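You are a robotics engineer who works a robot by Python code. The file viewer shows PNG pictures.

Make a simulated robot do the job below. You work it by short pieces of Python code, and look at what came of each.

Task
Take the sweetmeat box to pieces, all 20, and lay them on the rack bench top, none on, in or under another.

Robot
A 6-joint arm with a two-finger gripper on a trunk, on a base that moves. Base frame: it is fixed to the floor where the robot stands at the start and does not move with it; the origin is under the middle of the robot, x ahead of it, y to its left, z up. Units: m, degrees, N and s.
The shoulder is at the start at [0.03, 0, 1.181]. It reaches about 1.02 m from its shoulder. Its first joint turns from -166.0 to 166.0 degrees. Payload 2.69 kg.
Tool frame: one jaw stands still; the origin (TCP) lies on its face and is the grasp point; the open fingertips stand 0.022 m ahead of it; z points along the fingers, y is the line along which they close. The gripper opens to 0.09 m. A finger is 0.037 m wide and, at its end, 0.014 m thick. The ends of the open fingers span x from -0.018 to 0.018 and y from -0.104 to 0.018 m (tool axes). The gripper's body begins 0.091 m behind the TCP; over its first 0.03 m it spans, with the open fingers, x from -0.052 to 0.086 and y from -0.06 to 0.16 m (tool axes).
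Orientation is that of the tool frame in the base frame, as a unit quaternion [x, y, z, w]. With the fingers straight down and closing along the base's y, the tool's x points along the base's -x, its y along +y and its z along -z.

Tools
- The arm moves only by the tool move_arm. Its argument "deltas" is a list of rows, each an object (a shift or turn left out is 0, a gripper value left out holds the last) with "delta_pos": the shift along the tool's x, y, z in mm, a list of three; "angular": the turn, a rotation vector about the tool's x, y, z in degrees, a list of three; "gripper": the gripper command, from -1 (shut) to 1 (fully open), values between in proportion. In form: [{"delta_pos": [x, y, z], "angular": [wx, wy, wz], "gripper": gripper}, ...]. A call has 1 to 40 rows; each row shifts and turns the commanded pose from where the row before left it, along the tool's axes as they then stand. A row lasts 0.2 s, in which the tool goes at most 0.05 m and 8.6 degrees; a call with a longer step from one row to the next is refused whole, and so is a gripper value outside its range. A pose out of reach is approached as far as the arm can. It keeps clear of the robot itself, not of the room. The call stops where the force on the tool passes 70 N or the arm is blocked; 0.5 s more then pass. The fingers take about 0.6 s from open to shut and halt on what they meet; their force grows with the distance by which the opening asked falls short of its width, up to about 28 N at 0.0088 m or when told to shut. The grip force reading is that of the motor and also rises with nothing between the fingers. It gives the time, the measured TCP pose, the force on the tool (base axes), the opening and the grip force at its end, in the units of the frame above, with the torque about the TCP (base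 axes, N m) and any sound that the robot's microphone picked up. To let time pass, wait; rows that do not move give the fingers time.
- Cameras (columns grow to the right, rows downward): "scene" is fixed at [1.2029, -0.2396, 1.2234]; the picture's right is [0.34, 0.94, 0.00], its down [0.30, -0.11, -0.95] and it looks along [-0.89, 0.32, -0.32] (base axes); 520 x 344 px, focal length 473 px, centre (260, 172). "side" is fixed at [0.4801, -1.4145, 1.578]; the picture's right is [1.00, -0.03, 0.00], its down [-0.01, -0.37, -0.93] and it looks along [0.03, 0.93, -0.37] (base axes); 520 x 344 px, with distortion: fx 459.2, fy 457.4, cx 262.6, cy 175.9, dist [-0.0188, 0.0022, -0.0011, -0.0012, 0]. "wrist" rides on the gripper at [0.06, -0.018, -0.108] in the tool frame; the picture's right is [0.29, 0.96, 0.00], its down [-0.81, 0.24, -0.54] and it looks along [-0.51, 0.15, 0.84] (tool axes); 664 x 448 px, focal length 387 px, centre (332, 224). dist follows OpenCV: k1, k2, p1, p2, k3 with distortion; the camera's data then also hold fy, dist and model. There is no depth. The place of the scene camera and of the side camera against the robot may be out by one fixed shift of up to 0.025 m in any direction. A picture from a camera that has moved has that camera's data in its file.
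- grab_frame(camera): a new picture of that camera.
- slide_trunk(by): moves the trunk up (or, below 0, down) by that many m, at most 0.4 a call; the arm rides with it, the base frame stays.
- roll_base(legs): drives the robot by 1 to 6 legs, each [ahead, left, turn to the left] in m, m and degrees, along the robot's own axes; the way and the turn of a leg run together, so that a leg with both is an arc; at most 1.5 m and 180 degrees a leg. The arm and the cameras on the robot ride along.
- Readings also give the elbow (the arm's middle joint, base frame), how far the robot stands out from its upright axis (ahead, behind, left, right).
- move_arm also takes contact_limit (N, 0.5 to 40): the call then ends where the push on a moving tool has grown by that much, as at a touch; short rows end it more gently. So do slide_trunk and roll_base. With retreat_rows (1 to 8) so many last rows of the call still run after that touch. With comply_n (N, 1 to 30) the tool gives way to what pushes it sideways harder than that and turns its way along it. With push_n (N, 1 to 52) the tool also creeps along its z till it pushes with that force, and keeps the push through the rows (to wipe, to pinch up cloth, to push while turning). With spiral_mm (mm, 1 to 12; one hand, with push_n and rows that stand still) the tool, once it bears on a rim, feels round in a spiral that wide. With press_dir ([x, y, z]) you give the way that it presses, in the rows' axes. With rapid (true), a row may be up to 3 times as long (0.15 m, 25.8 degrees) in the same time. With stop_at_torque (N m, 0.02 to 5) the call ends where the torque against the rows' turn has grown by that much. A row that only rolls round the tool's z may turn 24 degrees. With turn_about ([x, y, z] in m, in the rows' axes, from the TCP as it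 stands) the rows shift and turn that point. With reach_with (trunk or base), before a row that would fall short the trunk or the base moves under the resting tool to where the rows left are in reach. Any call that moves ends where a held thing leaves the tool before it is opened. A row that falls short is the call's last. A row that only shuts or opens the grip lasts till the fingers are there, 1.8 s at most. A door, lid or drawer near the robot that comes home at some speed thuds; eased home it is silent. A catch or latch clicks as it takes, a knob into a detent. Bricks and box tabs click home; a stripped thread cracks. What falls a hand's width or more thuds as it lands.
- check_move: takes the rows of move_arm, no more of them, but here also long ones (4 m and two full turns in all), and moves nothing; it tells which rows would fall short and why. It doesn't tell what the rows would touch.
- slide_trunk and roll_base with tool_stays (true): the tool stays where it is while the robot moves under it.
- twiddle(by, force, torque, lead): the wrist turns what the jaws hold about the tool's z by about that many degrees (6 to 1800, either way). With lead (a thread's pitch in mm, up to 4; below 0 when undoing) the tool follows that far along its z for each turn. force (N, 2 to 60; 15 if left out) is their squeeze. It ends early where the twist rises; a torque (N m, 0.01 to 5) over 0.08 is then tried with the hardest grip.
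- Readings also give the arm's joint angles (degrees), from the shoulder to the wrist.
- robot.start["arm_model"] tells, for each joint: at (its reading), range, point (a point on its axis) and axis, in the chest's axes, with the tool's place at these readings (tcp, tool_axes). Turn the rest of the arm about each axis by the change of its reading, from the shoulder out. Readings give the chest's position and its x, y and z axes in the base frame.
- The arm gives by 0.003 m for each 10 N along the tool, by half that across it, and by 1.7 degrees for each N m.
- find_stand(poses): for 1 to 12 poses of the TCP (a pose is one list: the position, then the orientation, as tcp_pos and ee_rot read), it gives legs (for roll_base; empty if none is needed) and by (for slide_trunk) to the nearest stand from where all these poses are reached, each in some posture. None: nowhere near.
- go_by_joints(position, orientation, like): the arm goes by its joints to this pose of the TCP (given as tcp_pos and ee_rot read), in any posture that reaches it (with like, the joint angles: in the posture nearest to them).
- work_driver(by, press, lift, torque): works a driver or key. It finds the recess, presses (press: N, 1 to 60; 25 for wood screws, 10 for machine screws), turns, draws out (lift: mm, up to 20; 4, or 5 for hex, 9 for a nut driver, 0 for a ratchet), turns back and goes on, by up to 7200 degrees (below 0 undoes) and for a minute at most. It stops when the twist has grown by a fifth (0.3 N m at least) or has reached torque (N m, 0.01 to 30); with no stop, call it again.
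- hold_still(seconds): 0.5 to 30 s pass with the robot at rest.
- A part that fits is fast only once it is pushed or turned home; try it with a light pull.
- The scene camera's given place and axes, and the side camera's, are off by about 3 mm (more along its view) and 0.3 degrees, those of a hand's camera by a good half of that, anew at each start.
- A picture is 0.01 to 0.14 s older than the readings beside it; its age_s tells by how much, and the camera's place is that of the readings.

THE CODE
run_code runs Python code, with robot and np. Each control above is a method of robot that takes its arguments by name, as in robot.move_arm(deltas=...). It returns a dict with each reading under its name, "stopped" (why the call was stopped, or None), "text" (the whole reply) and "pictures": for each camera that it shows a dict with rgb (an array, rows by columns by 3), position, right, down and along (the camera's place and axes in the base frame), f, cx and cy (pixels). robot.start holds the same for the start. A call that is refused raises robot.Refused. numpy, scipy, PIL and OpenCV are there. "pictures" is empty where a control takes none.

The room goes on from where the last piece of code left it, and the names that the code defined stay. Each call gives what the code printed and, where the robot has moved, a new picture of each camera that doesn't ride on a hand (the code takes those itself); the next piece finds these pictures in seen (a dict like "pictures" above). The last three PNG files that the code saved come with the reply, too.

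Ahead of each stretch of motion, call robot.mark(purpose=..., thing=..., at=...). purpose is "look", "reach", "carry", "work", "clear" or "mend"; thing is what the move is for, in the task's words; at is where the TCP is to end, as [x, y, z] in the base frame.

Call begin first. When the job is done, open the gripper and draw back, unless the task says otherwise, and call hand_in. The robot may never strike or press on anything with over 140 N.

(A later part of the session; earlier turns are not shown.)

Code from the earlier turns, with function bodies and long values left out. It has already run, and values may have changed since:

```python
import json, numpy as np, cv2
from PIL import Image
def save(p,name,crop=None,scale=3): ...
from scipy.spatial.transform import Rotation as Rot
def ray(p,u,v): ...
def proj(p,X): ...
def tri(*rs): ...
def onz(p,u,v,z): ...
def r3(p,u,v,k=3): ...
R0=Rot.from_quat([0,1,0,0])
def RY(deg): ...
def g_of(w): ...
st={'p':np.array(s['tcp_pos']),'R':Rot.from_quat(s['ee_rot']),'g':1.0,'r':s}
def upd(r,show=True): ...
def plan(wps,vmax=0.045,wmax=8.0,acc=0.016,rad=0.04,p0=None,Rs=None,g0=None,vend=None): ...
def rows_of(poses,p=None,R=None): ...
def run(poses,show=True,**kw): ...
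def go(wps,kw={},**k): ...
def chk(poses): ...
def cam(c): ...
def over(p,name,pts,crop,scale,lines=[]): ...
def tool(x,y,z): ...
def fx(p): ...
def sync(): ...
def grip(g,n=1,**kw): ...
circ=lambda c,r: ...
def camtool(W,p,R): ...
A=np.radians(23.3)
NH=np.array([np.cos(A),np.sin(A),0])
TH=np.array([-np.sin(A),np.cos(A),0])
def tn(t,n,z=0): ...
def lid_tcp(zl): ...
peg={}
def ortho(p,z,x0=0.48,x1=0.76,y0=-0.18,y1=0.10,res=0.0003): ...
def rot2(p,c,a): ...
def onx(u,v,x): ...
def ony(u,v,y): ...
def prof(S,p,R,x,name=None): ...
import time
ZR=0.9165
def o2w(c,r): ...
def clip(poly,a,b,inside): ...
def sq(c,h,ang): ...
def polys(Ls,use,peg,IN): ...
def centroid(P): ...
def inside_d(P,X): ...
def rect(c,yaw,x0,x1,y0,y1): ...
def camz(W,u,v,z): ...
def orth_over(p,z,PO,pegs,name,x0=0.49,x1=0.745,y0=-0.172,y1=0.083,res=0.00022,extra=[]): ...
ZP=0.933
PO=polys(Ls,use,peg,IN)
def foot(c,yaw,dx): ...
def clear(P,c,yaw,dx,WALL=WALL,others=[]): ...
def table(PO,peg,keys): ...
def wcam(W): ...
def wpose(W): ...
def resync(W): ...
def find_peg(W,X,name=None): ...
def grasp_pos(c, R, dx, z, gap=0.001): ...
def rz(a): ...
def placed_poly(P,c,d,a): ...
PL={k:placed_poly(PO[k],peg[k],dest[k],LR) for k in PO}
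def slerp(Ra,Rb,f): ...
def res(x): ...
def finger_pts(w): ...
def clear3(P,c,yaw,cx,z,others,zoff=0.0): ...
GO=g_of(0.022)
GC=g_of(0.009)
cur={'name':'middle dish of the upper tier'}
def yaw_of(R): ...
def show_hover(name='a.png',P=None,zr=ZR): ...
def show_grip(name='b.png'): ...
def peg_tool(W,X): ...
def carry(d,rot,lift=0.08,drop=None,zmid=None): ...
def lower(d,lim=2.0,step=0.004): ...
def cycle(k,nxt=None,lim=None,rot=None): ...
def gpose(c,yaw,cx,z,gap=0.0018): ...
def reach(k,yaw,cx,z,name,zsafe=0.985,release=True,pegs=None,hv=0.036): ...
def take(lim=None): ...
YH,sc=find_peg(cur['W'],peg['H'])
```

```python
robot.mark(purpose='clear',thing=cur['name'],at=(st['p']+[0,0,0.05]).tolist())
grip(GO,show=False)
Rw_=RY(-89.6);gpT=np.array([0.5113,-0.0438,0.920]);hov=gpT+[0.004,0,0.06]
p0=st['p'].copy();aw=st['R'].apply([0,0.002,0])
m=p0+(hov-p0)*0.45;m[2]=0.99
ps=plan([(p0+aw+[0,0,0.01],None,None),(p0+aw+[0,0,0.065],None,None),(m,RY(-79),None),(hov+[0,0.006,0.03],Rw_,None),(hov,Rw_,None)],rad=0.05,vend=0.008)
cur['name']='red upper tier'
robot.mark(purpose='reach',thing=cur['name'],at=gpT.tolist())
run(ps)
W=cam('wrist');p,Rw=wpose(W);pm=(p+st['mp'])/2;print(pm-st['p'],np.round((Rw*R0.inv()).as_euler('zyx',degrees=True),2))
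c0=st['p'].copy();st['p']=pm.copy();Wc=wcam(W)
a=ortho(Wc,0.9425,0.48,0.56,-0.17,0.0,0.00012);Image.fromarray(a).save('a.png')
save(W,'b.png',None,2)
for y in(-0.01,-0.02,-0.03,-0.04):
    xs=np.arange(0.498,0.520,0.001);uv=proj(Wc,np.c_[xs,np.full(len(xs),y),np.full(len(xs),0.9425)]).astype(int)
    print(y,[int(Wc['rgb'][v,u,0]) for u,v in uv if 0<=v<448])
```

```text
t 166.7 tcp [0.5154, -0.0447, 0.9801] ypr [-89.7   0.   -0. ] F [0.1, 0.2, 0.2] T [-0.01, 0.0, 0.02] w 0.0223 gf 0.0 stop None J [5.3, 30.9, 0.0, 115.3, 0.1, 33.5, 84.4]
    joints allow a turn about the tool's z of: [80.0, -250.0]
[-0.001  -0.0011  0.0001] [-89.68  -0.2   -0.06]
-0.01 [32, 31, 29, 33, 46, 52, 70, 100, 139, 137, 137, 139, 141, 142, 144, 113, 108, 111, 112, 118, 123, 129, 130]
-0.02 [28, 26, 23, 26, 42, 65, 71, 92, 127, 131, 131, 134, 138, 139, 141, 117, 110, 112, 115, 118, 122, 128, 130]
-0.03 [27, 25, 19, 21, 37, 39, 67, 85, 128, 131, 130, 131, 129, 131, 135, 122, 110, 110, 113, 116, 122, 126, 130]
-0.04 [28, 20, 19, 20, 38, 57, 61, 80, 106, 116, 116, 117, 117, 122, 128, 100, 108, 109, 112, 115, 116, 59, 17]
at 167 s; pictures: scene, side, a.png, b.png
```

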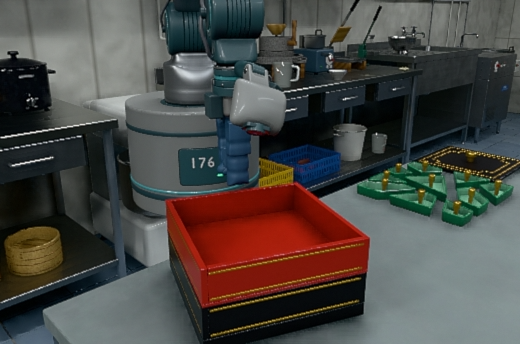

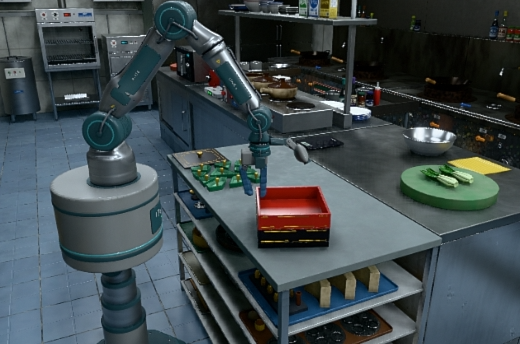

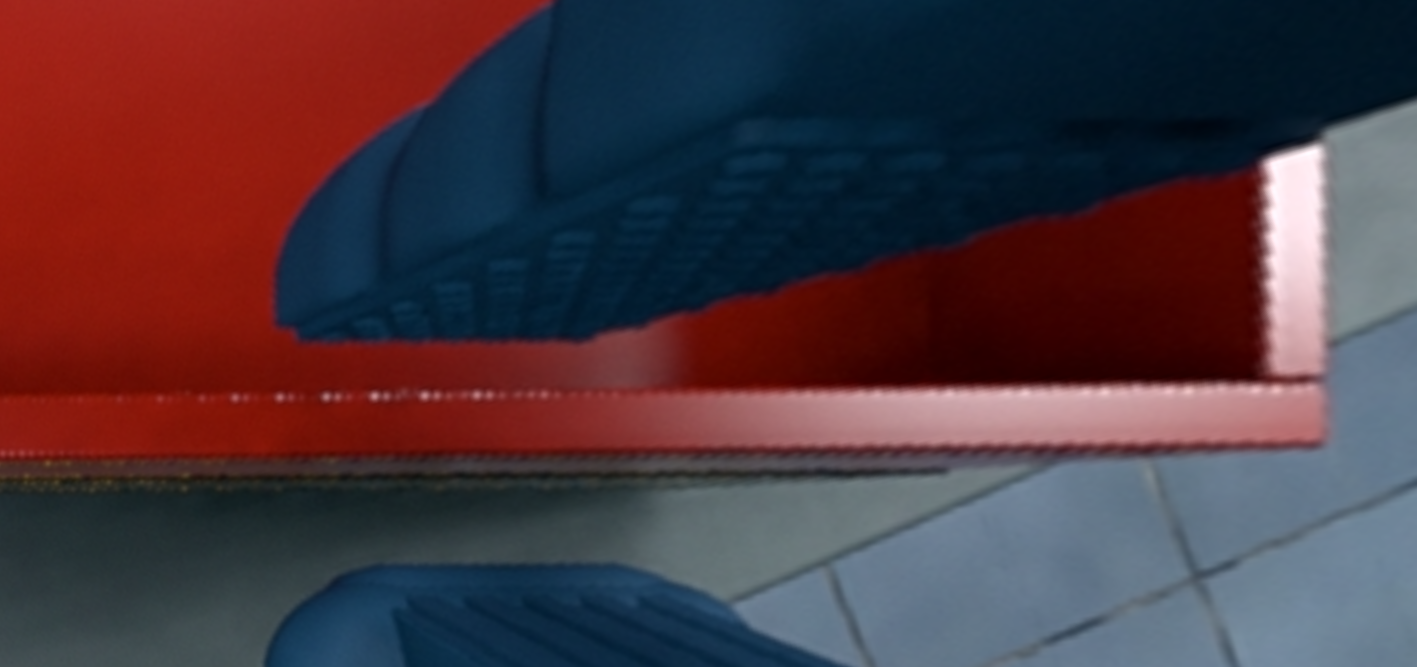

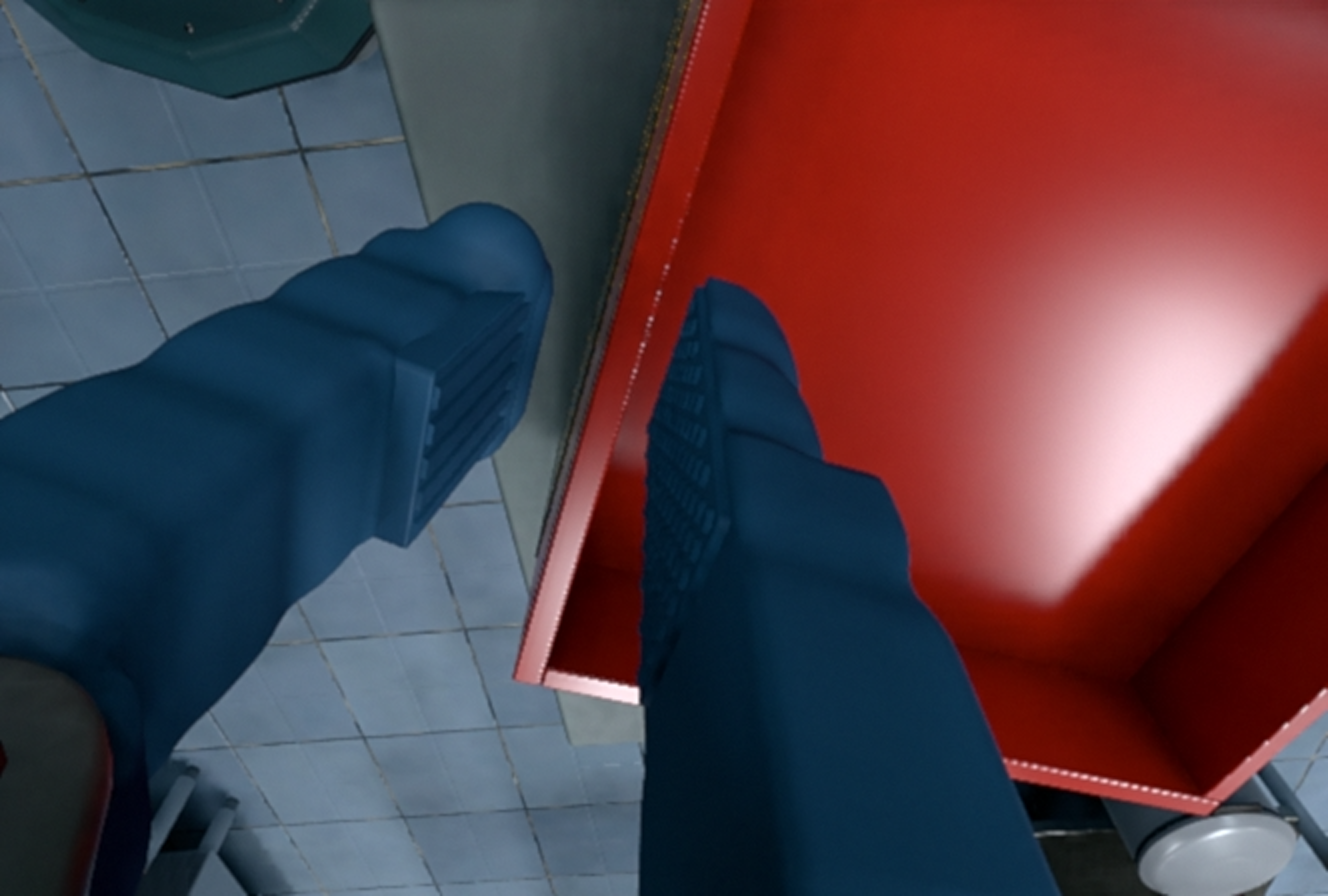

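```python
Rw_=RY(-89.3);gpT=np.array([0.5122,-0.0445,0.9205])
r=go([([0.5148,-0.0445,0.958],Rw_,None),([0.5135,-0.0445,0.93],Rw_,None),(gpT,Rw_,None)],acc=0.008,vend=0.004,rad=0.005)
if r['wrist_force'][2]<3:
    grip(-1)
WT0=cam('wrist');save(WT0,'a.png',None,2)
save(cam('side'),'b.png',(235,140,350,260),9)
```

```text
t 168.6 tcp [0.5132, -0.0438, 0.9219] ypr [-89.7   0.   -0. ] F [1.2, -0.5, 1.2] T [-0.02, 0.01, 0.02] w 0.0223 gf 0.0 stop None J [5.2, 37.5, 0.0, 116.0, 0.1, 26.3, 84.5]
    joints allow a turn about the tool's z of: [80.0, -250.0]
t 169.3 tcp [0.513, -0.0437, 0.9215] ypr [-89.4   0.   -0. ] F [-0.2, 1.0, 0.5] T [-0.04, 0.07, -0.04] w 0.008 gf 28.2 stop None J [5.2, 37.6, 0.0, 115.9, 0.1, 26.4, 84.1]
    mean force: [-0.23, -0.03, 0.2] | joints allow a turn about the tool's z of: [80.0, -250.0]
at 169 s; pictures: scene, side, a.png, b.png
```

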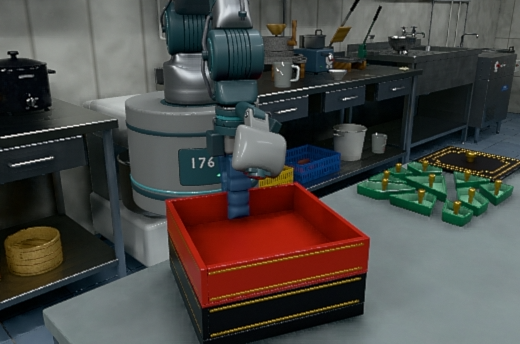

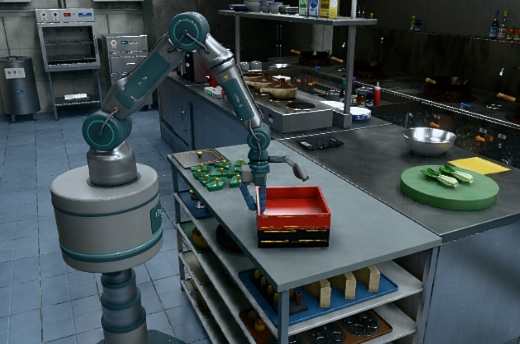

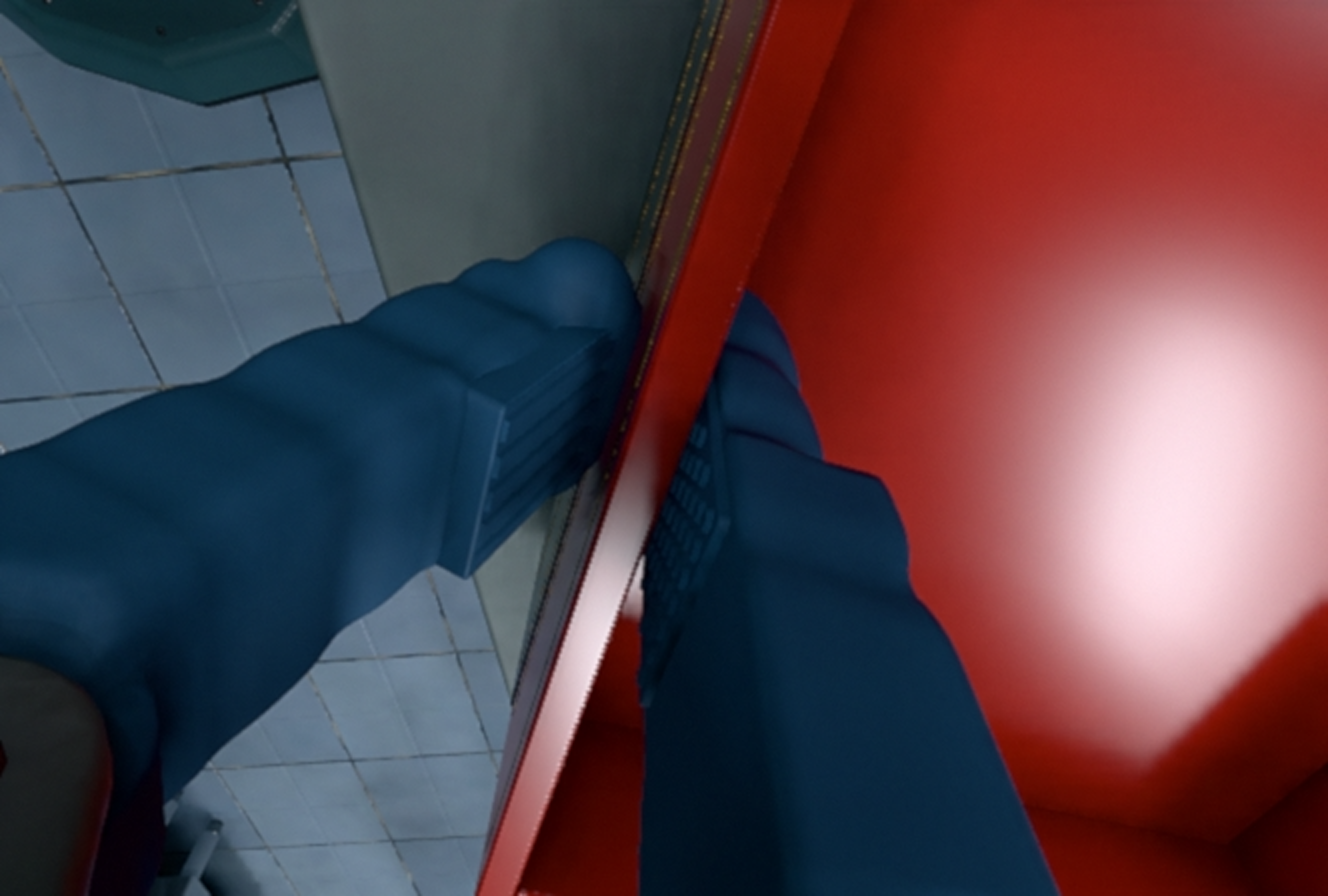

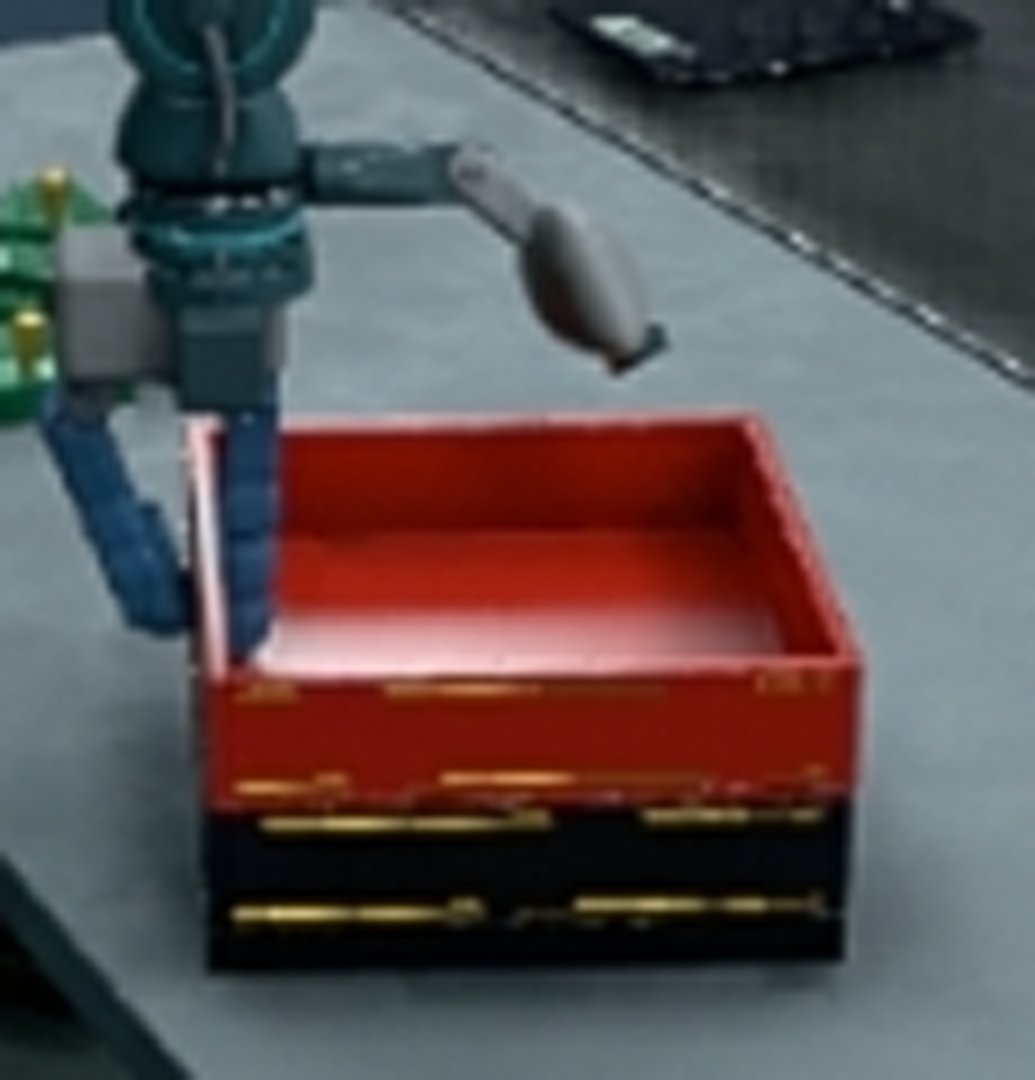

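```python
Rl_=Rot.from_euler('y',-2.5,degrees=True)*st['R']
tgt=st['p']+[0,0,0.024]
robot.mark(purpose='carry',thing=cur['name'],at=tgt.tolist())
go([(tgt,Rl_,None)],vmax=0.006,acc=0.002,vend=0.003)
WT1=cam('wrist');save(WT1,'a.png',None,2)
save(cam('side'),'b.png',(235,140,350,260),9)
save(cam('scene'),'c.png',(150,140,390,344),5)
```

```text
t 171.2 tcp [0.5128, -0.0456, 0.9452] ypr [-89.4  -2.2  -0.1] F [-0.1, -1.0, -4.1] T [0.0, 0.44, 0.01] w 0.008 gf 28.0 stop None J [5.3, 33.9, 0.0, 117.6, 0.3, 26.1, 83.8]
    joints allow a turn about the tool's z of: [90.0, -250.0]
at 171 s; pictures: scene, side, a.png, b.png, c.png
```

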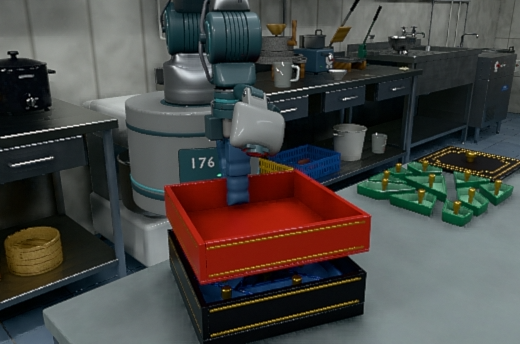

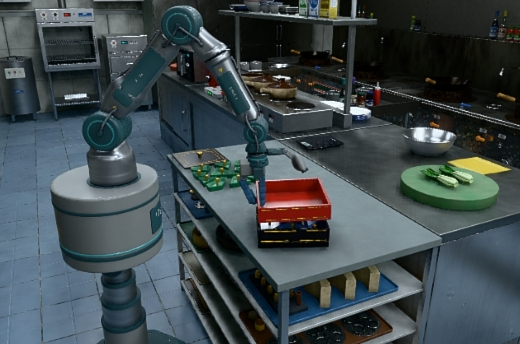

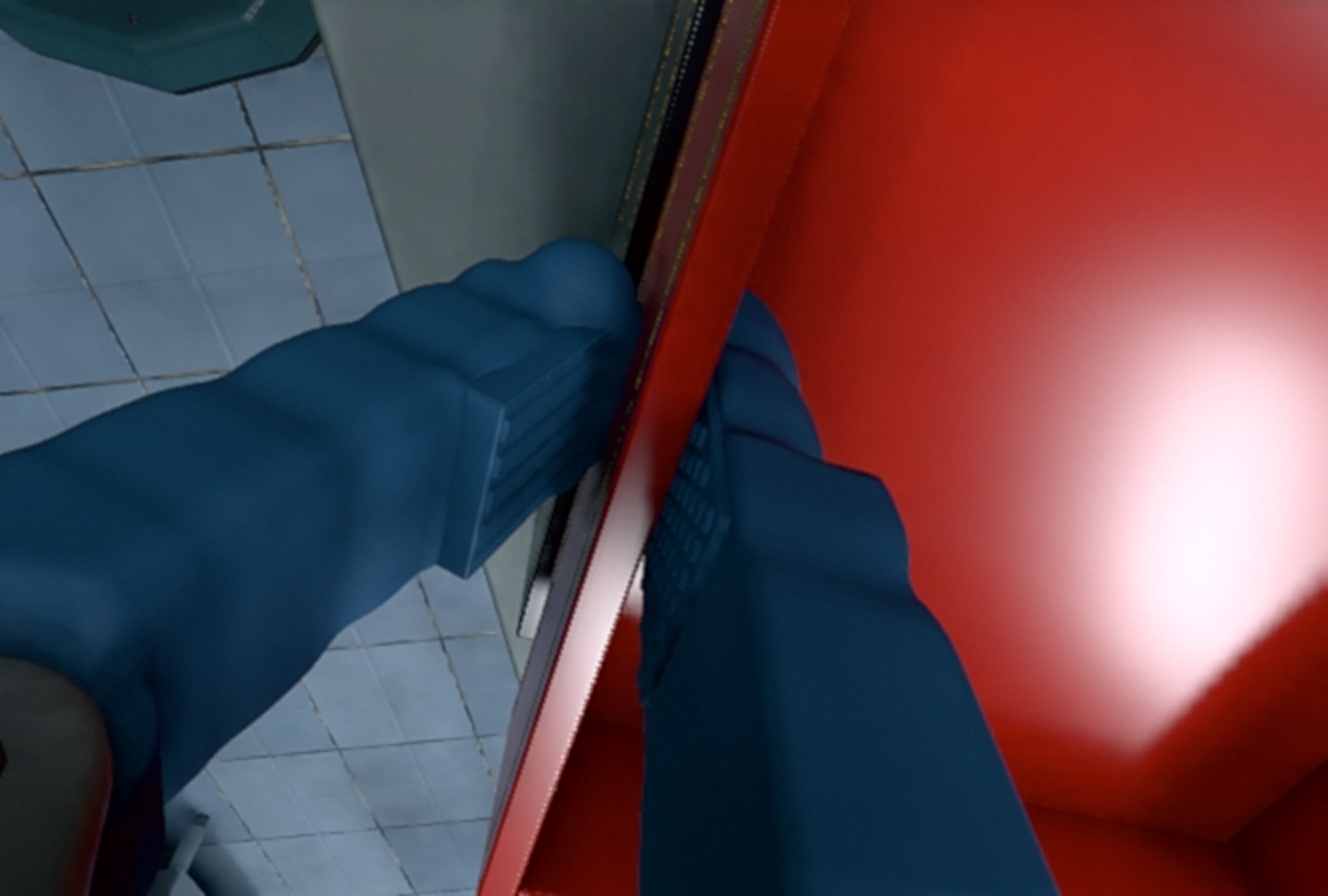

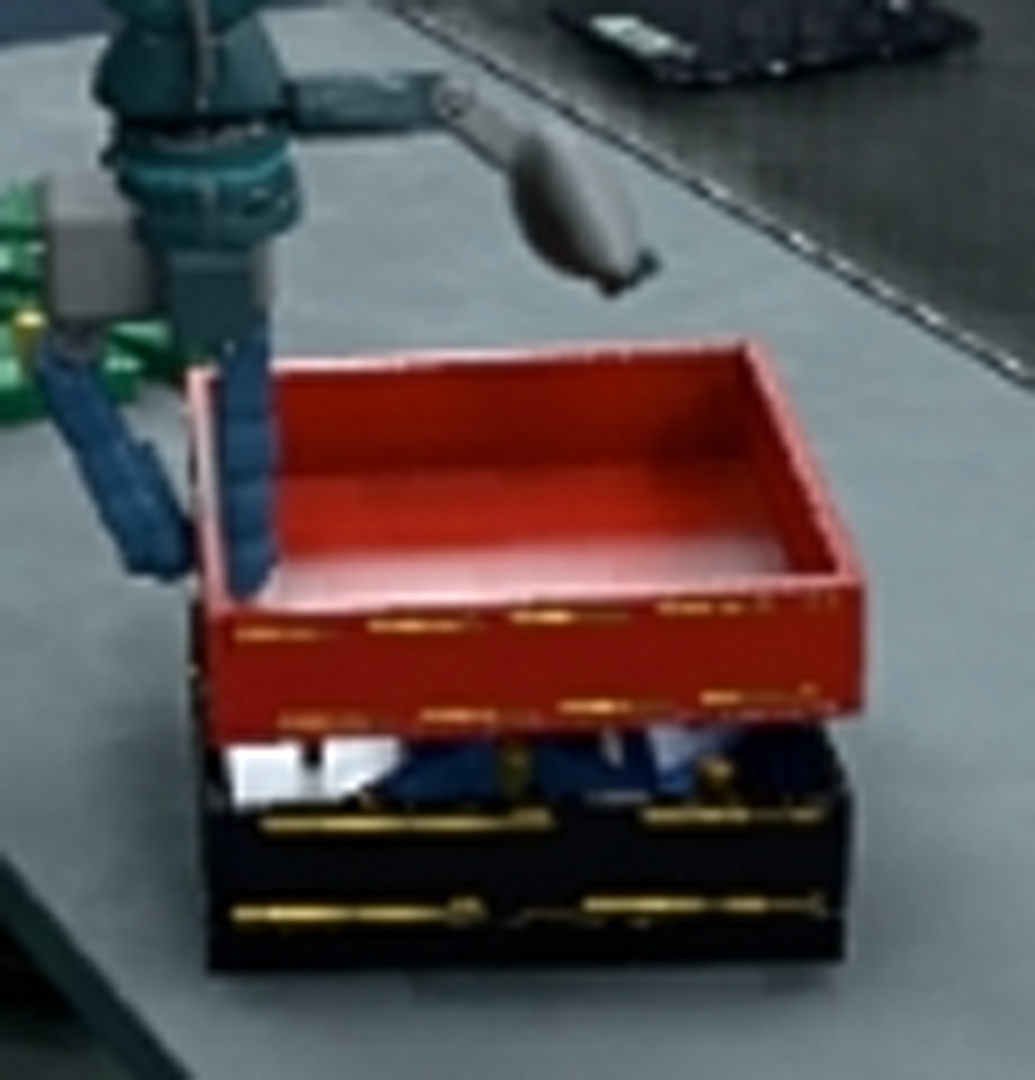

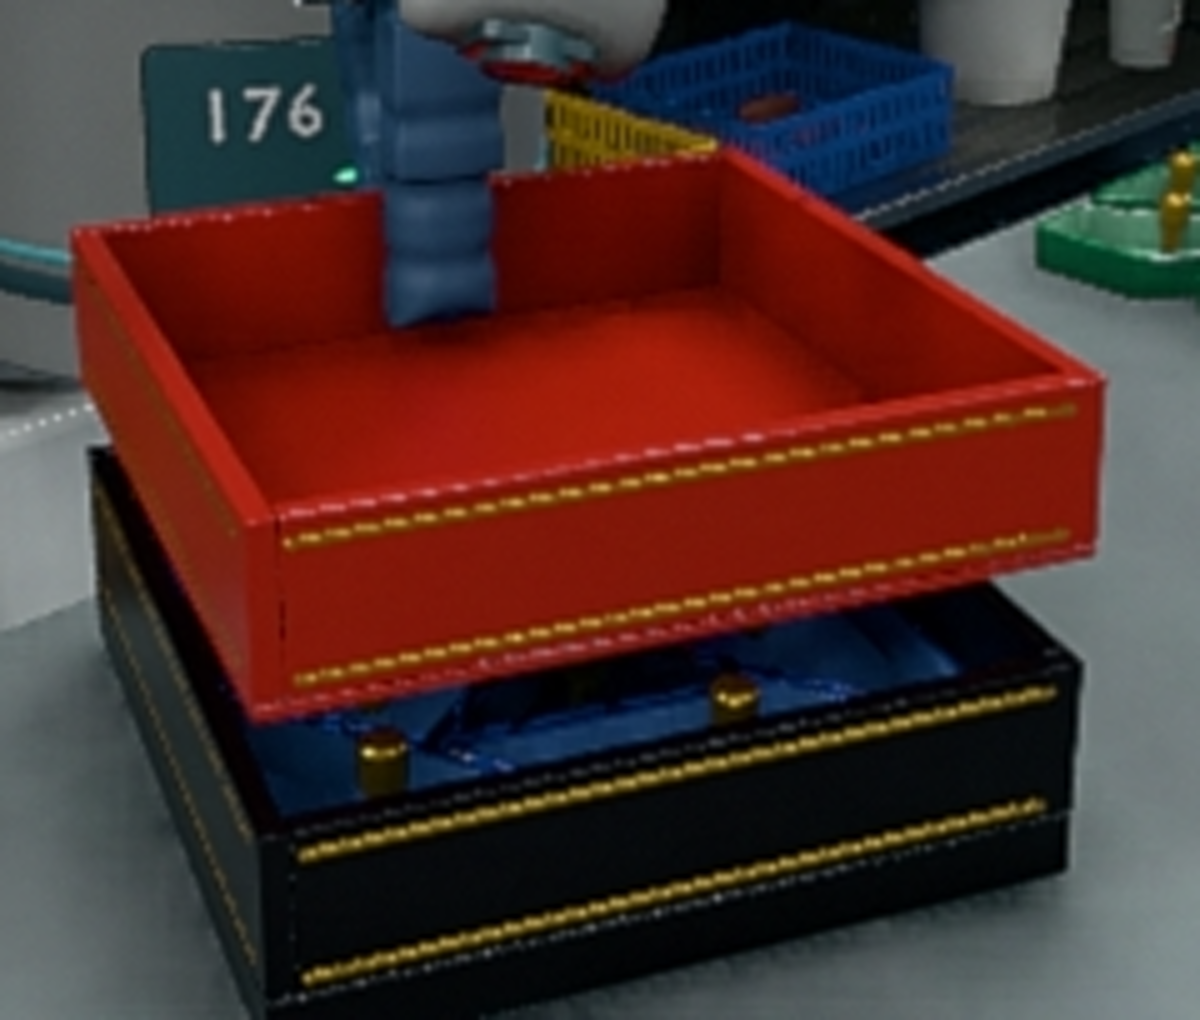

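```python
yawP=-66.7
RP_=rz(yawP+89.4)*Rot.from_euler('y',-0.5,degrees=True)*RY(-89.4)
end=tn(0.093,0.855-0.1065,0.857)
p0=st['p'].copy()
m=p0+(end-p0)*0.12;m[2]=0.965
wps=[(m,slerp(st['R'],RP_,0.12),None),(np.r_[end[:2],0.955],RP_,None),(end+[0,0,0.012],RP_,None)]
ps=plan(wps,vmax=0.035,acc=0.007,vend=0.007,rad=0.06)
print(end,len(ps),chk(ps+[(end-[0,0,0.01],RP_,-1)]))
robot.mark(purpose='carry',thing=cur['name'],at=end.tolist())
r=run(ps)
if not r['stopped']: lower(0.024,3.0,step=0.003)
save(cam('wrist'),'a.png',None,1.5)
save(cam('side'),'b.png',(160,120,400,260),6)
save(cam('scene'),'c.png',(150,200,390,344),6)
```

```text
[0.6507 0.3815 0.857 ] 20 every row is in reach
t 176.2 tcp [0.6527, 0.3806, 0.8698] ypr [-66.5  -0.8  -0.2] F [0.4, -0.5, -3.9] T [-0.21, 0.42, -0.05] w 0.008 gf 28.4 stop None J [-31.7, 68.7, 0.0, 55.9, -0.6, 54.6, 98.6]
    joints allow a turn about the tool's z of: [70.0, -270.0]
t 178.0 tcp [0.6526, 0.3815, 0.8563] ypr [-66.6  -0.5   0.1] F [0.4, -0.1, -3.6] T [-0.06, 0.48, 0.0] w 0.008 gf 27.8 stop stopped in row 7: the force on the tool changed by as much as was asked; the commanded pose now lies on the row's line, as far along as the tool got J [-31.5, 70.3, 0.0, 55.0, -0.1, 54.0, 98.2]
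    joints allow a turn about the tool's z of: [70.0, -270.0] | stopped in row 7: the force on the tool changed by as much as was asked; the commanded pose now lies on the row's line, as far along as the tool got
at 178 s; pictures: scene, side, a.png, b.png, c.png
```

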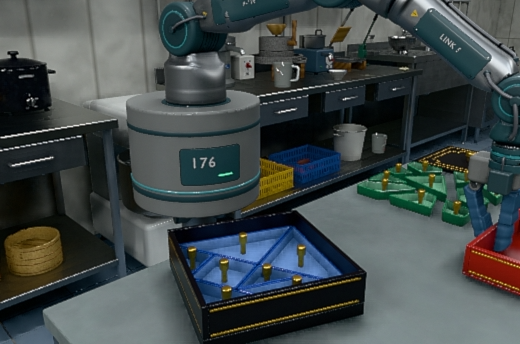

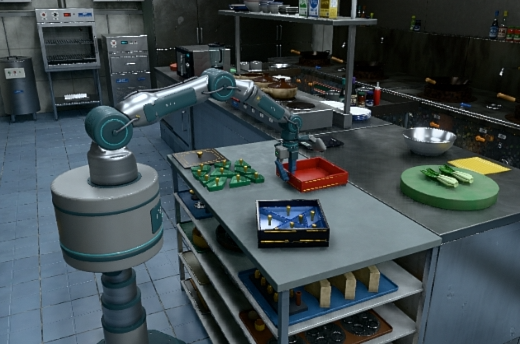

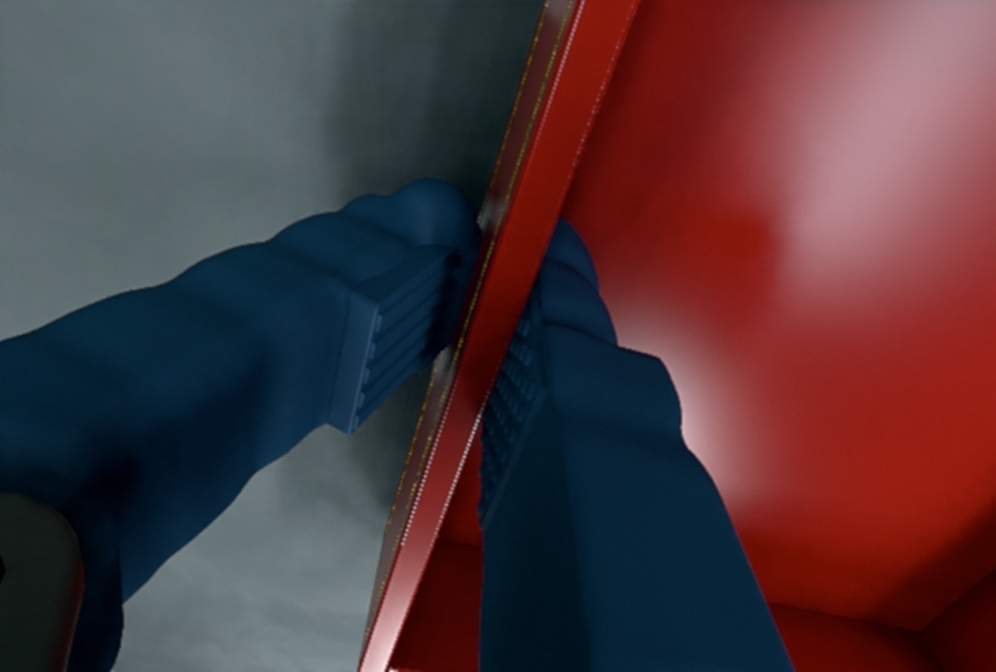

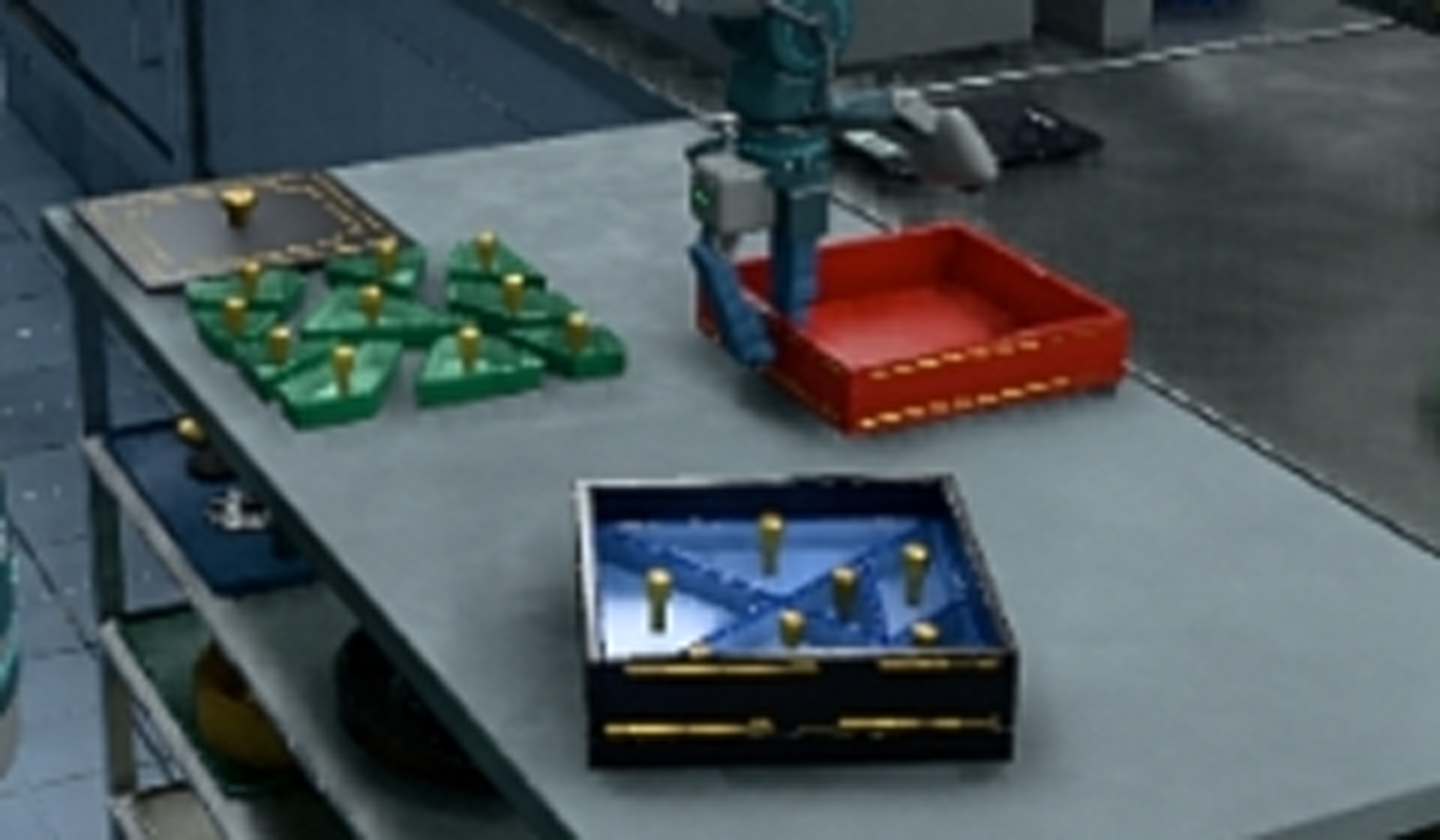

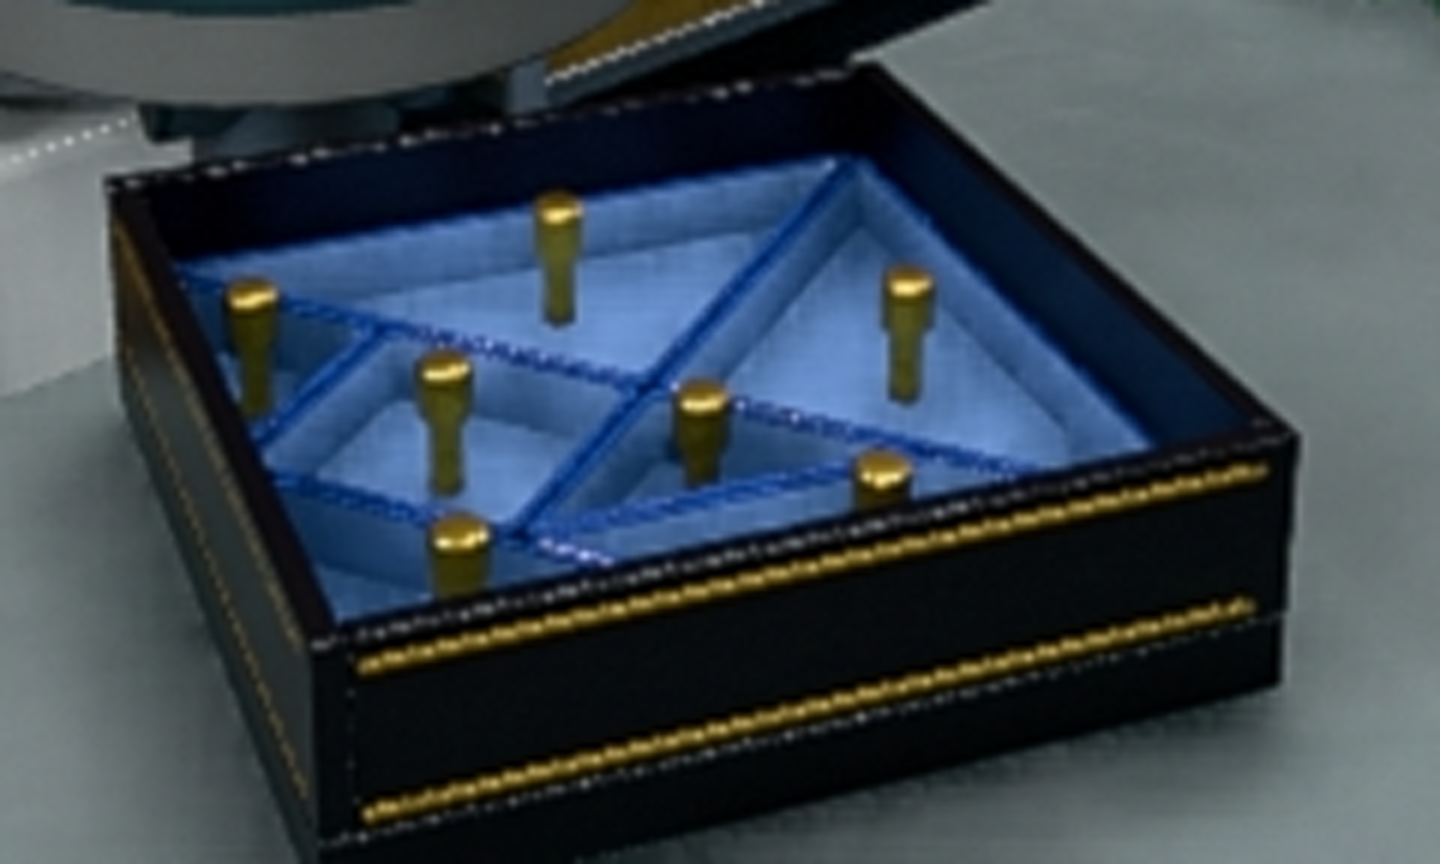

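```python
S6=fx(cam('scene'));D6=fx(cam('side'))
sp2=dict(K=(559,208),L=(909,281),M=(252,294),N=(445,366),O=(702,395),P=(461,532),Q=(883,468))
dp2=dict(K=(658,578),L=(770,522),O=(845,577),Q=(916,553),N=(792,621),P=(926,630),M=(698,650))
for k,(u,v) in sp2.items():
    a,b=dp2[k];print(k,tri(ray(S6,150+u/6,200+v/6),ray(D6,160+a/6,120+b/6)))
print('rim',tri(ray(S6,150+1298/6,200+436/6),ray(D6,160+951/6,120+476/6)),tri(ray(S6,150+106/6,200+180/6),ray(D6,160+588/6,120+660/6)))
BC2=np.array([0.6175,-0.0445]);BA2=0.7
U=dict(K=[(-.5,-.5),(0,0),(-.5,.5)],L=[(-.5,.5),(0,0),(.5,.5)],M=[(-.5,-.5),(0,-.5),(-.25,-.25)],N=[(-.25,-.25),(0,-.5),(.25,-.25),(0,0)],O=[(0,0),(.25,-.25),(.25,.25)],Q=[(.25,-.25),(.5,0),(.5,.5),(.25,.25)],P=[(0,-.5),(.5,-.5),(.5,0)])
PO2={k:BC2+rz(BA2).apply(np.c_[np.array(v)*0.2095,np.zeros(len(v))])[:,:2] for k,v in U.items()}
for k in PO2: print(k,centroid(PO2[k]),onz(S6,150+sp2[k][0]/6,200+sp2[k][1]/6,0.8815))
ZO=-0.0515
over(S6,'a.png',[np.r_[centroid(P)[0],ZP+ZO] for P in PO2.values()],(150,200,390,344),6,[[np.r_[p,ZR+ZO] for p in list(P)+[P[0]]] for P in PO2.values()]+[[np.r_[p,0.9425+ZO] for p in sq(BC2,0.113,np.radians(BA2))[[0,1,2,3,0]]]])
```

```text
K (array([ 0.5463, -0.0448,  0.8805]), [0.0011, 0.0011])
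L (array([0.6154, 0.0259, 0.8803]), [0.0011, 0.0011])
M (array([ 0.5636, -0.1315,  0.8801]), [0.0004, 0.0004])
N (array([ 0.6165, -0.0966,  0.8796]), [0.0017, 0.0017])
O (array([ 0.6512, -0.0441,  0.8799]), [0.0021, 0.0021])
P (array([ 0.6875, -0.113 ,  0.8809]), [0.0012, 0.0012])
Q (array([ 0.6951, -0.0174,  0.8805]), [0.0016, 0.0016])
rim (array([0.7276, 0.0685, 0.8893]), [0.0017, 0.0017]) (array([ 0.5045, -0.1576,  0.8892]), [0.0003, 0.0003])
K (array([ 0.5477, -0.0454]), np.float64(0.010972562500000012)) [ 0.5461 -0.0444  0.8815]
L (array([0.6166, 0.0253]), np.float64(0.010972562499999998)) [0.6155 0.0261 0.8815]
M (array([ 0.5662, -0.1324]), np.float64(0.0027431406249999978)) [ 0.5655 -0.1317  0.8815]
N (array([ 0.6181, -0.0969]), np.float64(0.005486281249999999)) [ 0.6168 -0.096   0.8815]
O (array([ 0.6524, -0.0441]), np.float64(0.0027431406249999978)) [ 0.6504 -0.0431  0.8815]
Q (array([ 0.6957, -0.0174]), np.float64(0.005486281250000009)) [ 0.6941 -0.0164  0.8815]
P (array([ 0.6882, -0.1135]), np.float64(0.005486281250000009)) [ 0.6866 -0.1123  0.8815]
at 178 s; pictures: a.png
```

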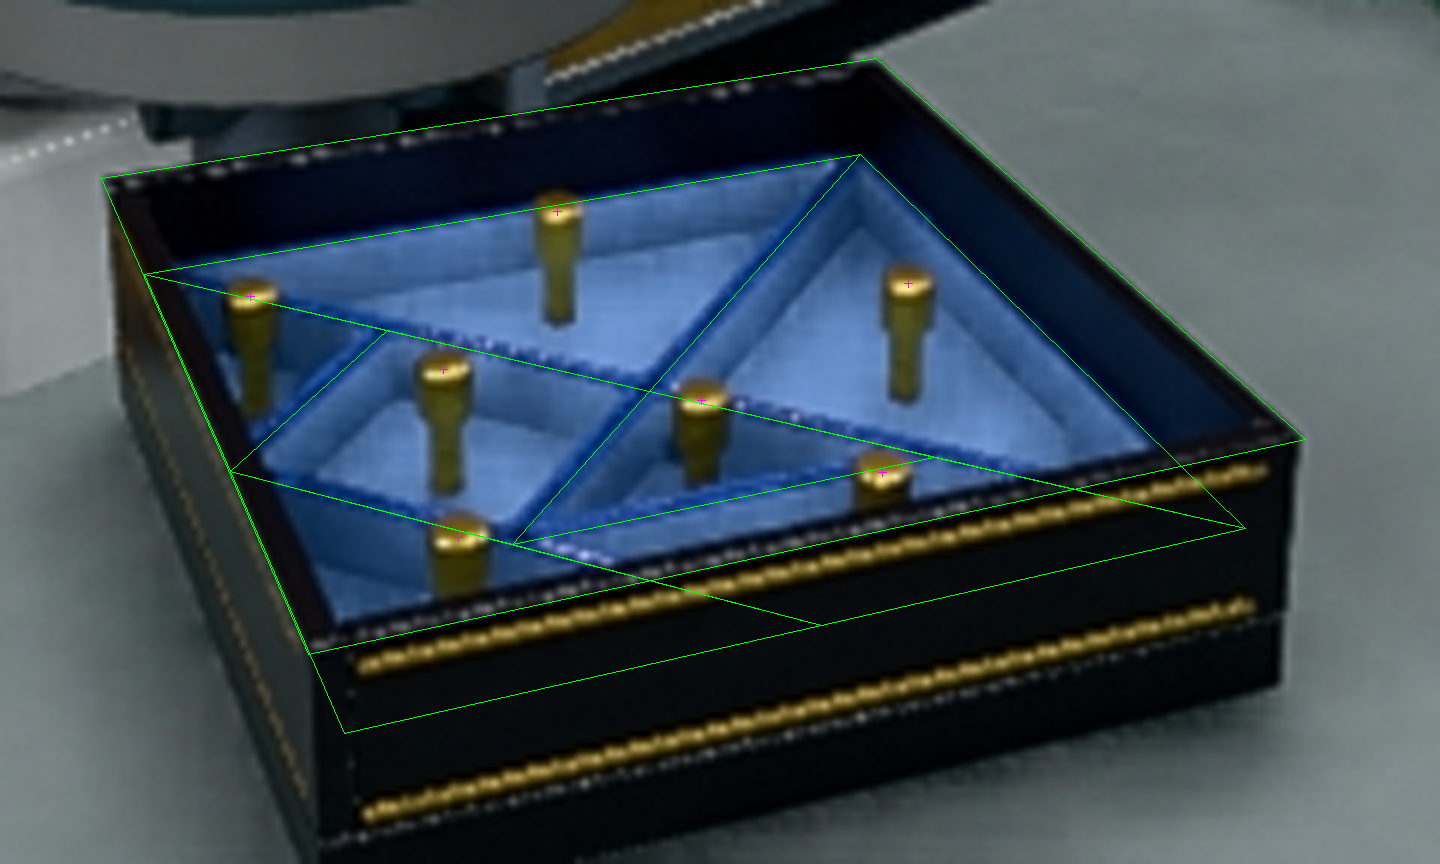

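```python
ZO=-0.0511
BC2=np.array([0.6172,-0.0443]);BC=BC2
PO2={k:BC2+rz(BA2).apply(np.c_[np.array(v)*0.2095,np.zeros(len(v))])[:,:2] for k,v in U.items()}
for k in PO2:
    PO[k]=PO2[k];peg[k]=np.r_[centroid(PO2[k])[0],ZP+ZO]
WALL=sq(BC2,0.1057,np.radians(BA2))
for k in 'KLMNOPQ':
    for z in((0.936,) if k in 'KL' else (0.937,) if k in 'NPQ' else (0.938,0.9395)):
        s_=''
        for yaw in range(-140,150,10):
            b=[]
            for cx in np.arange(-0.006,0.0061,0.002):
                c=clear3(PO[k],peg[k],yaw,cx,z,[peg[o] for o in PO2 if o!=k],ZO);b.append((min(c[0]+(0.002 if z>0.939 else 0),c[1]-0.002,c[3]-0.002)-0.1*abs(cx),cx))
            b=max(b)
            if b[0]>(0.002 if k not in 'MO' else 0.0003): s_+=f' {yaw}:{b[0]*1000:.1f}({b[1]*1000:.0f})'
        print(k,z,s_)
```

```text
K 0.936  -30:3.7(6) -20:8.9(6) -10:14.2(6) 0:15.8(4) 10:16.2(4) 20:14.7(6) 30:11.8(6) 40:9.5(6) 50:7.9(6) 60:7.0(6) 70:6.7(6) 80:7.1(6) 90:8.7(0) 100:7.2(-6) 110:6.7(-6) 120:6.9(-6) 130:7.7(-6) 140:9.3(-6)
L 0.936  -120:3.7(6) -110:8.9(6) -100:14.2(6) -90:15.8(4) -80:16.2(4) -70:14.7(6) -60:11.8(6) -50:9.5(6) -40:7.9(6) -30:7.0(6) -20:6.7(6) -10:7.1(6) 0:8.7(0) 10:7.2(-6) 20:6.7(-6) 30:6.9(-6) 40:7.7(-6) 50:9.3(-6) 60:11.5(-6) 70:14.3(-6) 80:15.8(-4) 90:15.8(-4) 100:14.4(-6) 110:9.9(-6) 120:4.5(-6)
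M 0.938 
M 0.9395  -100:2.4(-6) -90:1.4(-6) 90:0.8(6) 100:2.4(6)
N 0.937  -140:9.9(0) -130:10.2(0) -120:9.0(-4) -110:8.0(-2) -100:7.3(0) -90:7.6(0) -80:7.3(0) -70:8.0(2) -60:8.8(4) -50:9.9(0) -40:9.1(0) -30:8.5(-4) -20:6.8(-4) -10:6.7(-2) 0:7.6(0) 10:6.8(2) 20:6.6(4) 30:8.2(4) 40:9.6(6) 50:10.2(0) 60:9.0(-4) 70:8.0(-2) 80:7.3(0) 90:7.6(0) 100:7.3(0) 110:8.0(2) 120:8.6(2) 130:9.3(-2) 140:10.2(0)
O 0.938  30:0.5(0) 40:1.1(0) 50:1.4(0) 60:0.5(0) 120:0.5(0) 130:1.1(0)
O 0.9395  -140:3.0(0) -130:3.0(0) -120:3.0(0) -110:3.0(0) -100:3.0(0) -90:3.2(0) -80:3.0(0) -70:3.0(0) -60:3.0(0) -50:3.0(0) -40:3.0(0) -30:3.0(0) -20:3.0(0) -10:3.0(0) 0:3.0(0) 10:3.0(0) 20:3.2(0) 30:3.7(2) 40:4.2(0) 50:4.4(0) 60:3.7(0) 70:3.2(0) 80:3.2(0) 90:3.2(0) 100:2.4(-6) 110:1.5(0) 120:2.0(-2) 130:1.5(0) 140:1.3(2)
P 0.937  -140:5.3(0) -130:5.4(0) -120:5.6(2) -110:6.3(2) -100:7.5(4) -90:9.1(0) -80:7.7(-6) -70:6.9(-4) -60:2.9(-4)
Q 0.937  -140:2.0(6) -20:3.5(-4) -10:5.6(-2) 0:5.1(-2) 10:2.1(-2)
at 178 s; pictures: none, as the robot has not moved
```

```python
def sep(P,Q):
    best=-1
    for A_,B_ in((P,Q),(Q,P)):
        E=np.roll(A_,-1,0)-A_;N=np.c_[E[:,1],-E[:,0]];N/=np.linalg.norm(N,axis=1)[:,None]
        best=max(best,((B_[None]-A_[:,None])*N[:,None]).sum(2).min(1).max())
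    return best
def ccw(P): return P if centroid(P)[1]>0 else P[::-1]
from scipy.spatial import ConvexHull
g_all=np.vstack(list(PL.values()));GH=g_all[ConvexHull(g_all).vertices]
BOX=sq(BC2,0.113,np.radians(BA2));RED=sq(tn(0.094,0.856)[:2],0.113,np.radians(23.3))
keys=list('LPMNOQK');loc={k:ccw(PO[k]-peg[k][:2]) for k in keys}
def rp(k,x):
    a=np.radians(x[2]);return loc[k]@np.array([[np.cos(a),np.sin(a)],[-np.sin(a),np.cos(a)]])+x[:2]
def own(k,x):
    P=rp(k,x);n=P@NH[:2];t=P@TH[:2]
    g=[sep(P,GH),sep(P,BOX)-0.002,sep(P,RED),n.min()-0.373-0.003,t.min()+0.53,0.73-np.hypot(x[0]-0.03,x[1])+0.03,np.hypot(x[0]-0.03,x[1])-0.42+0.03]
    c=x[None,:2]+np.array([[0,0],[1e-4,0],[0,1e-4]])
    g+=[sep(c,BOX)-0.055+0.03,sep(c,RED)-0.055+0.03]
    return g
def pen(g): return sum(max(0,0.03-v)**2 for v in g)
def cost1(k,x,X):
    P=rp(k,x)
    return pen(own(k,x))+pen([sep(P,rp(o,X[o])) for o in keys if o!=k])+2e-9*(x[2]-20)**2
rng=np.random.default_rng(0);bestL=None
t0=time.time()
for trial in range(4):
    r0=[23.3,23.3,-10,50][trial];c0=tn(0.01,0.56)
    X={k:np.r_[(c0+rz(r0).apply(np.r_[(peg[k][:2]-BC2)*1.4,0]))[:2],r0] for k in keys}
    for it in range(5000):
        k=keys[it%7];T=2e-5*(1-it/5000)**3+1e-9;sg=0.02*(1-it/5000)+0.001
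        x=X[k]+rng.normal(size=3)*[sg,sg,sg*500];x[2]=np.clip(x[2],-35,75)
        if rng.random()<np.exp(min(0,(cost1(k,X[k],X)-cost1(k,x,X))/T)): X[k]=x
    mg=min(min(min(own(k,X[k])),min(sep(rp(k,X[k]),rp(o,X[o])) for o in keys if o!=k)) for k in keys)
    print(trial,round(mg,4),round(time.time()-t0))
    if bestL is None or mg>bestL[0]: bestL=(mg,{k:v.copy() for k,v in X.items()})
XL=bestL[1];print(XL)
img=np.full((900,1300,3),255,np.uint8)
tf=lambda P:np.round(np.c_[(0.72-np.atleast_2d(P)@TH[:2])*1000,(1.1-np.atleast_2d(P)@NH[:2])*1000]).astype(np.int32)
cv2.polylines(img,[tf(np.array([tn(-.54,.373),tn(.687,.373),tn(.687,.99),tn(-.54,.99)])[:,:2])],True,(0,0,0),1)
for P,c in[(BOX,(0,0,0)),(RED,(255,0,0)),(sq(tn(0.555,0.505)[:2],0.113,A),(0,0,0))]+[(P,(0,150,0)) for P in PL.values()]+[(rp(k,XL[k]),(0,0,255)) for k in keys]: cv2.polylines(img,[tf(P)],True,c,2)
for k in keys: cv2.putText(img,k,tuple(int(v) for v in tf(XL[k][:2])[0]),0,0.5,(0,0,0),1)
Image.fromarray(img).save('a.png')
```

```text
0 0.0218 12
1 0.0274 23
2 0.0161 34
3 0.03 47
{'L': array([ 0.4406,  0.2797, 20.7713]), 'P': array([ 0.6644,  0.1922, 30.3475]), 'M': array([ 0.7467,  0.1313, 13.2689]), 'N': array([ 0.5548,  0.151 , 22.8207]), 'O': array([ 0.5494,  0.2609, 19.8799]), 'Q': array([ 0.6031,  0.3284, 20.4346]), 'K': array([ 0.4252,  0.1431, 21.4706])}
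at 178 s; pictures: a.png
```

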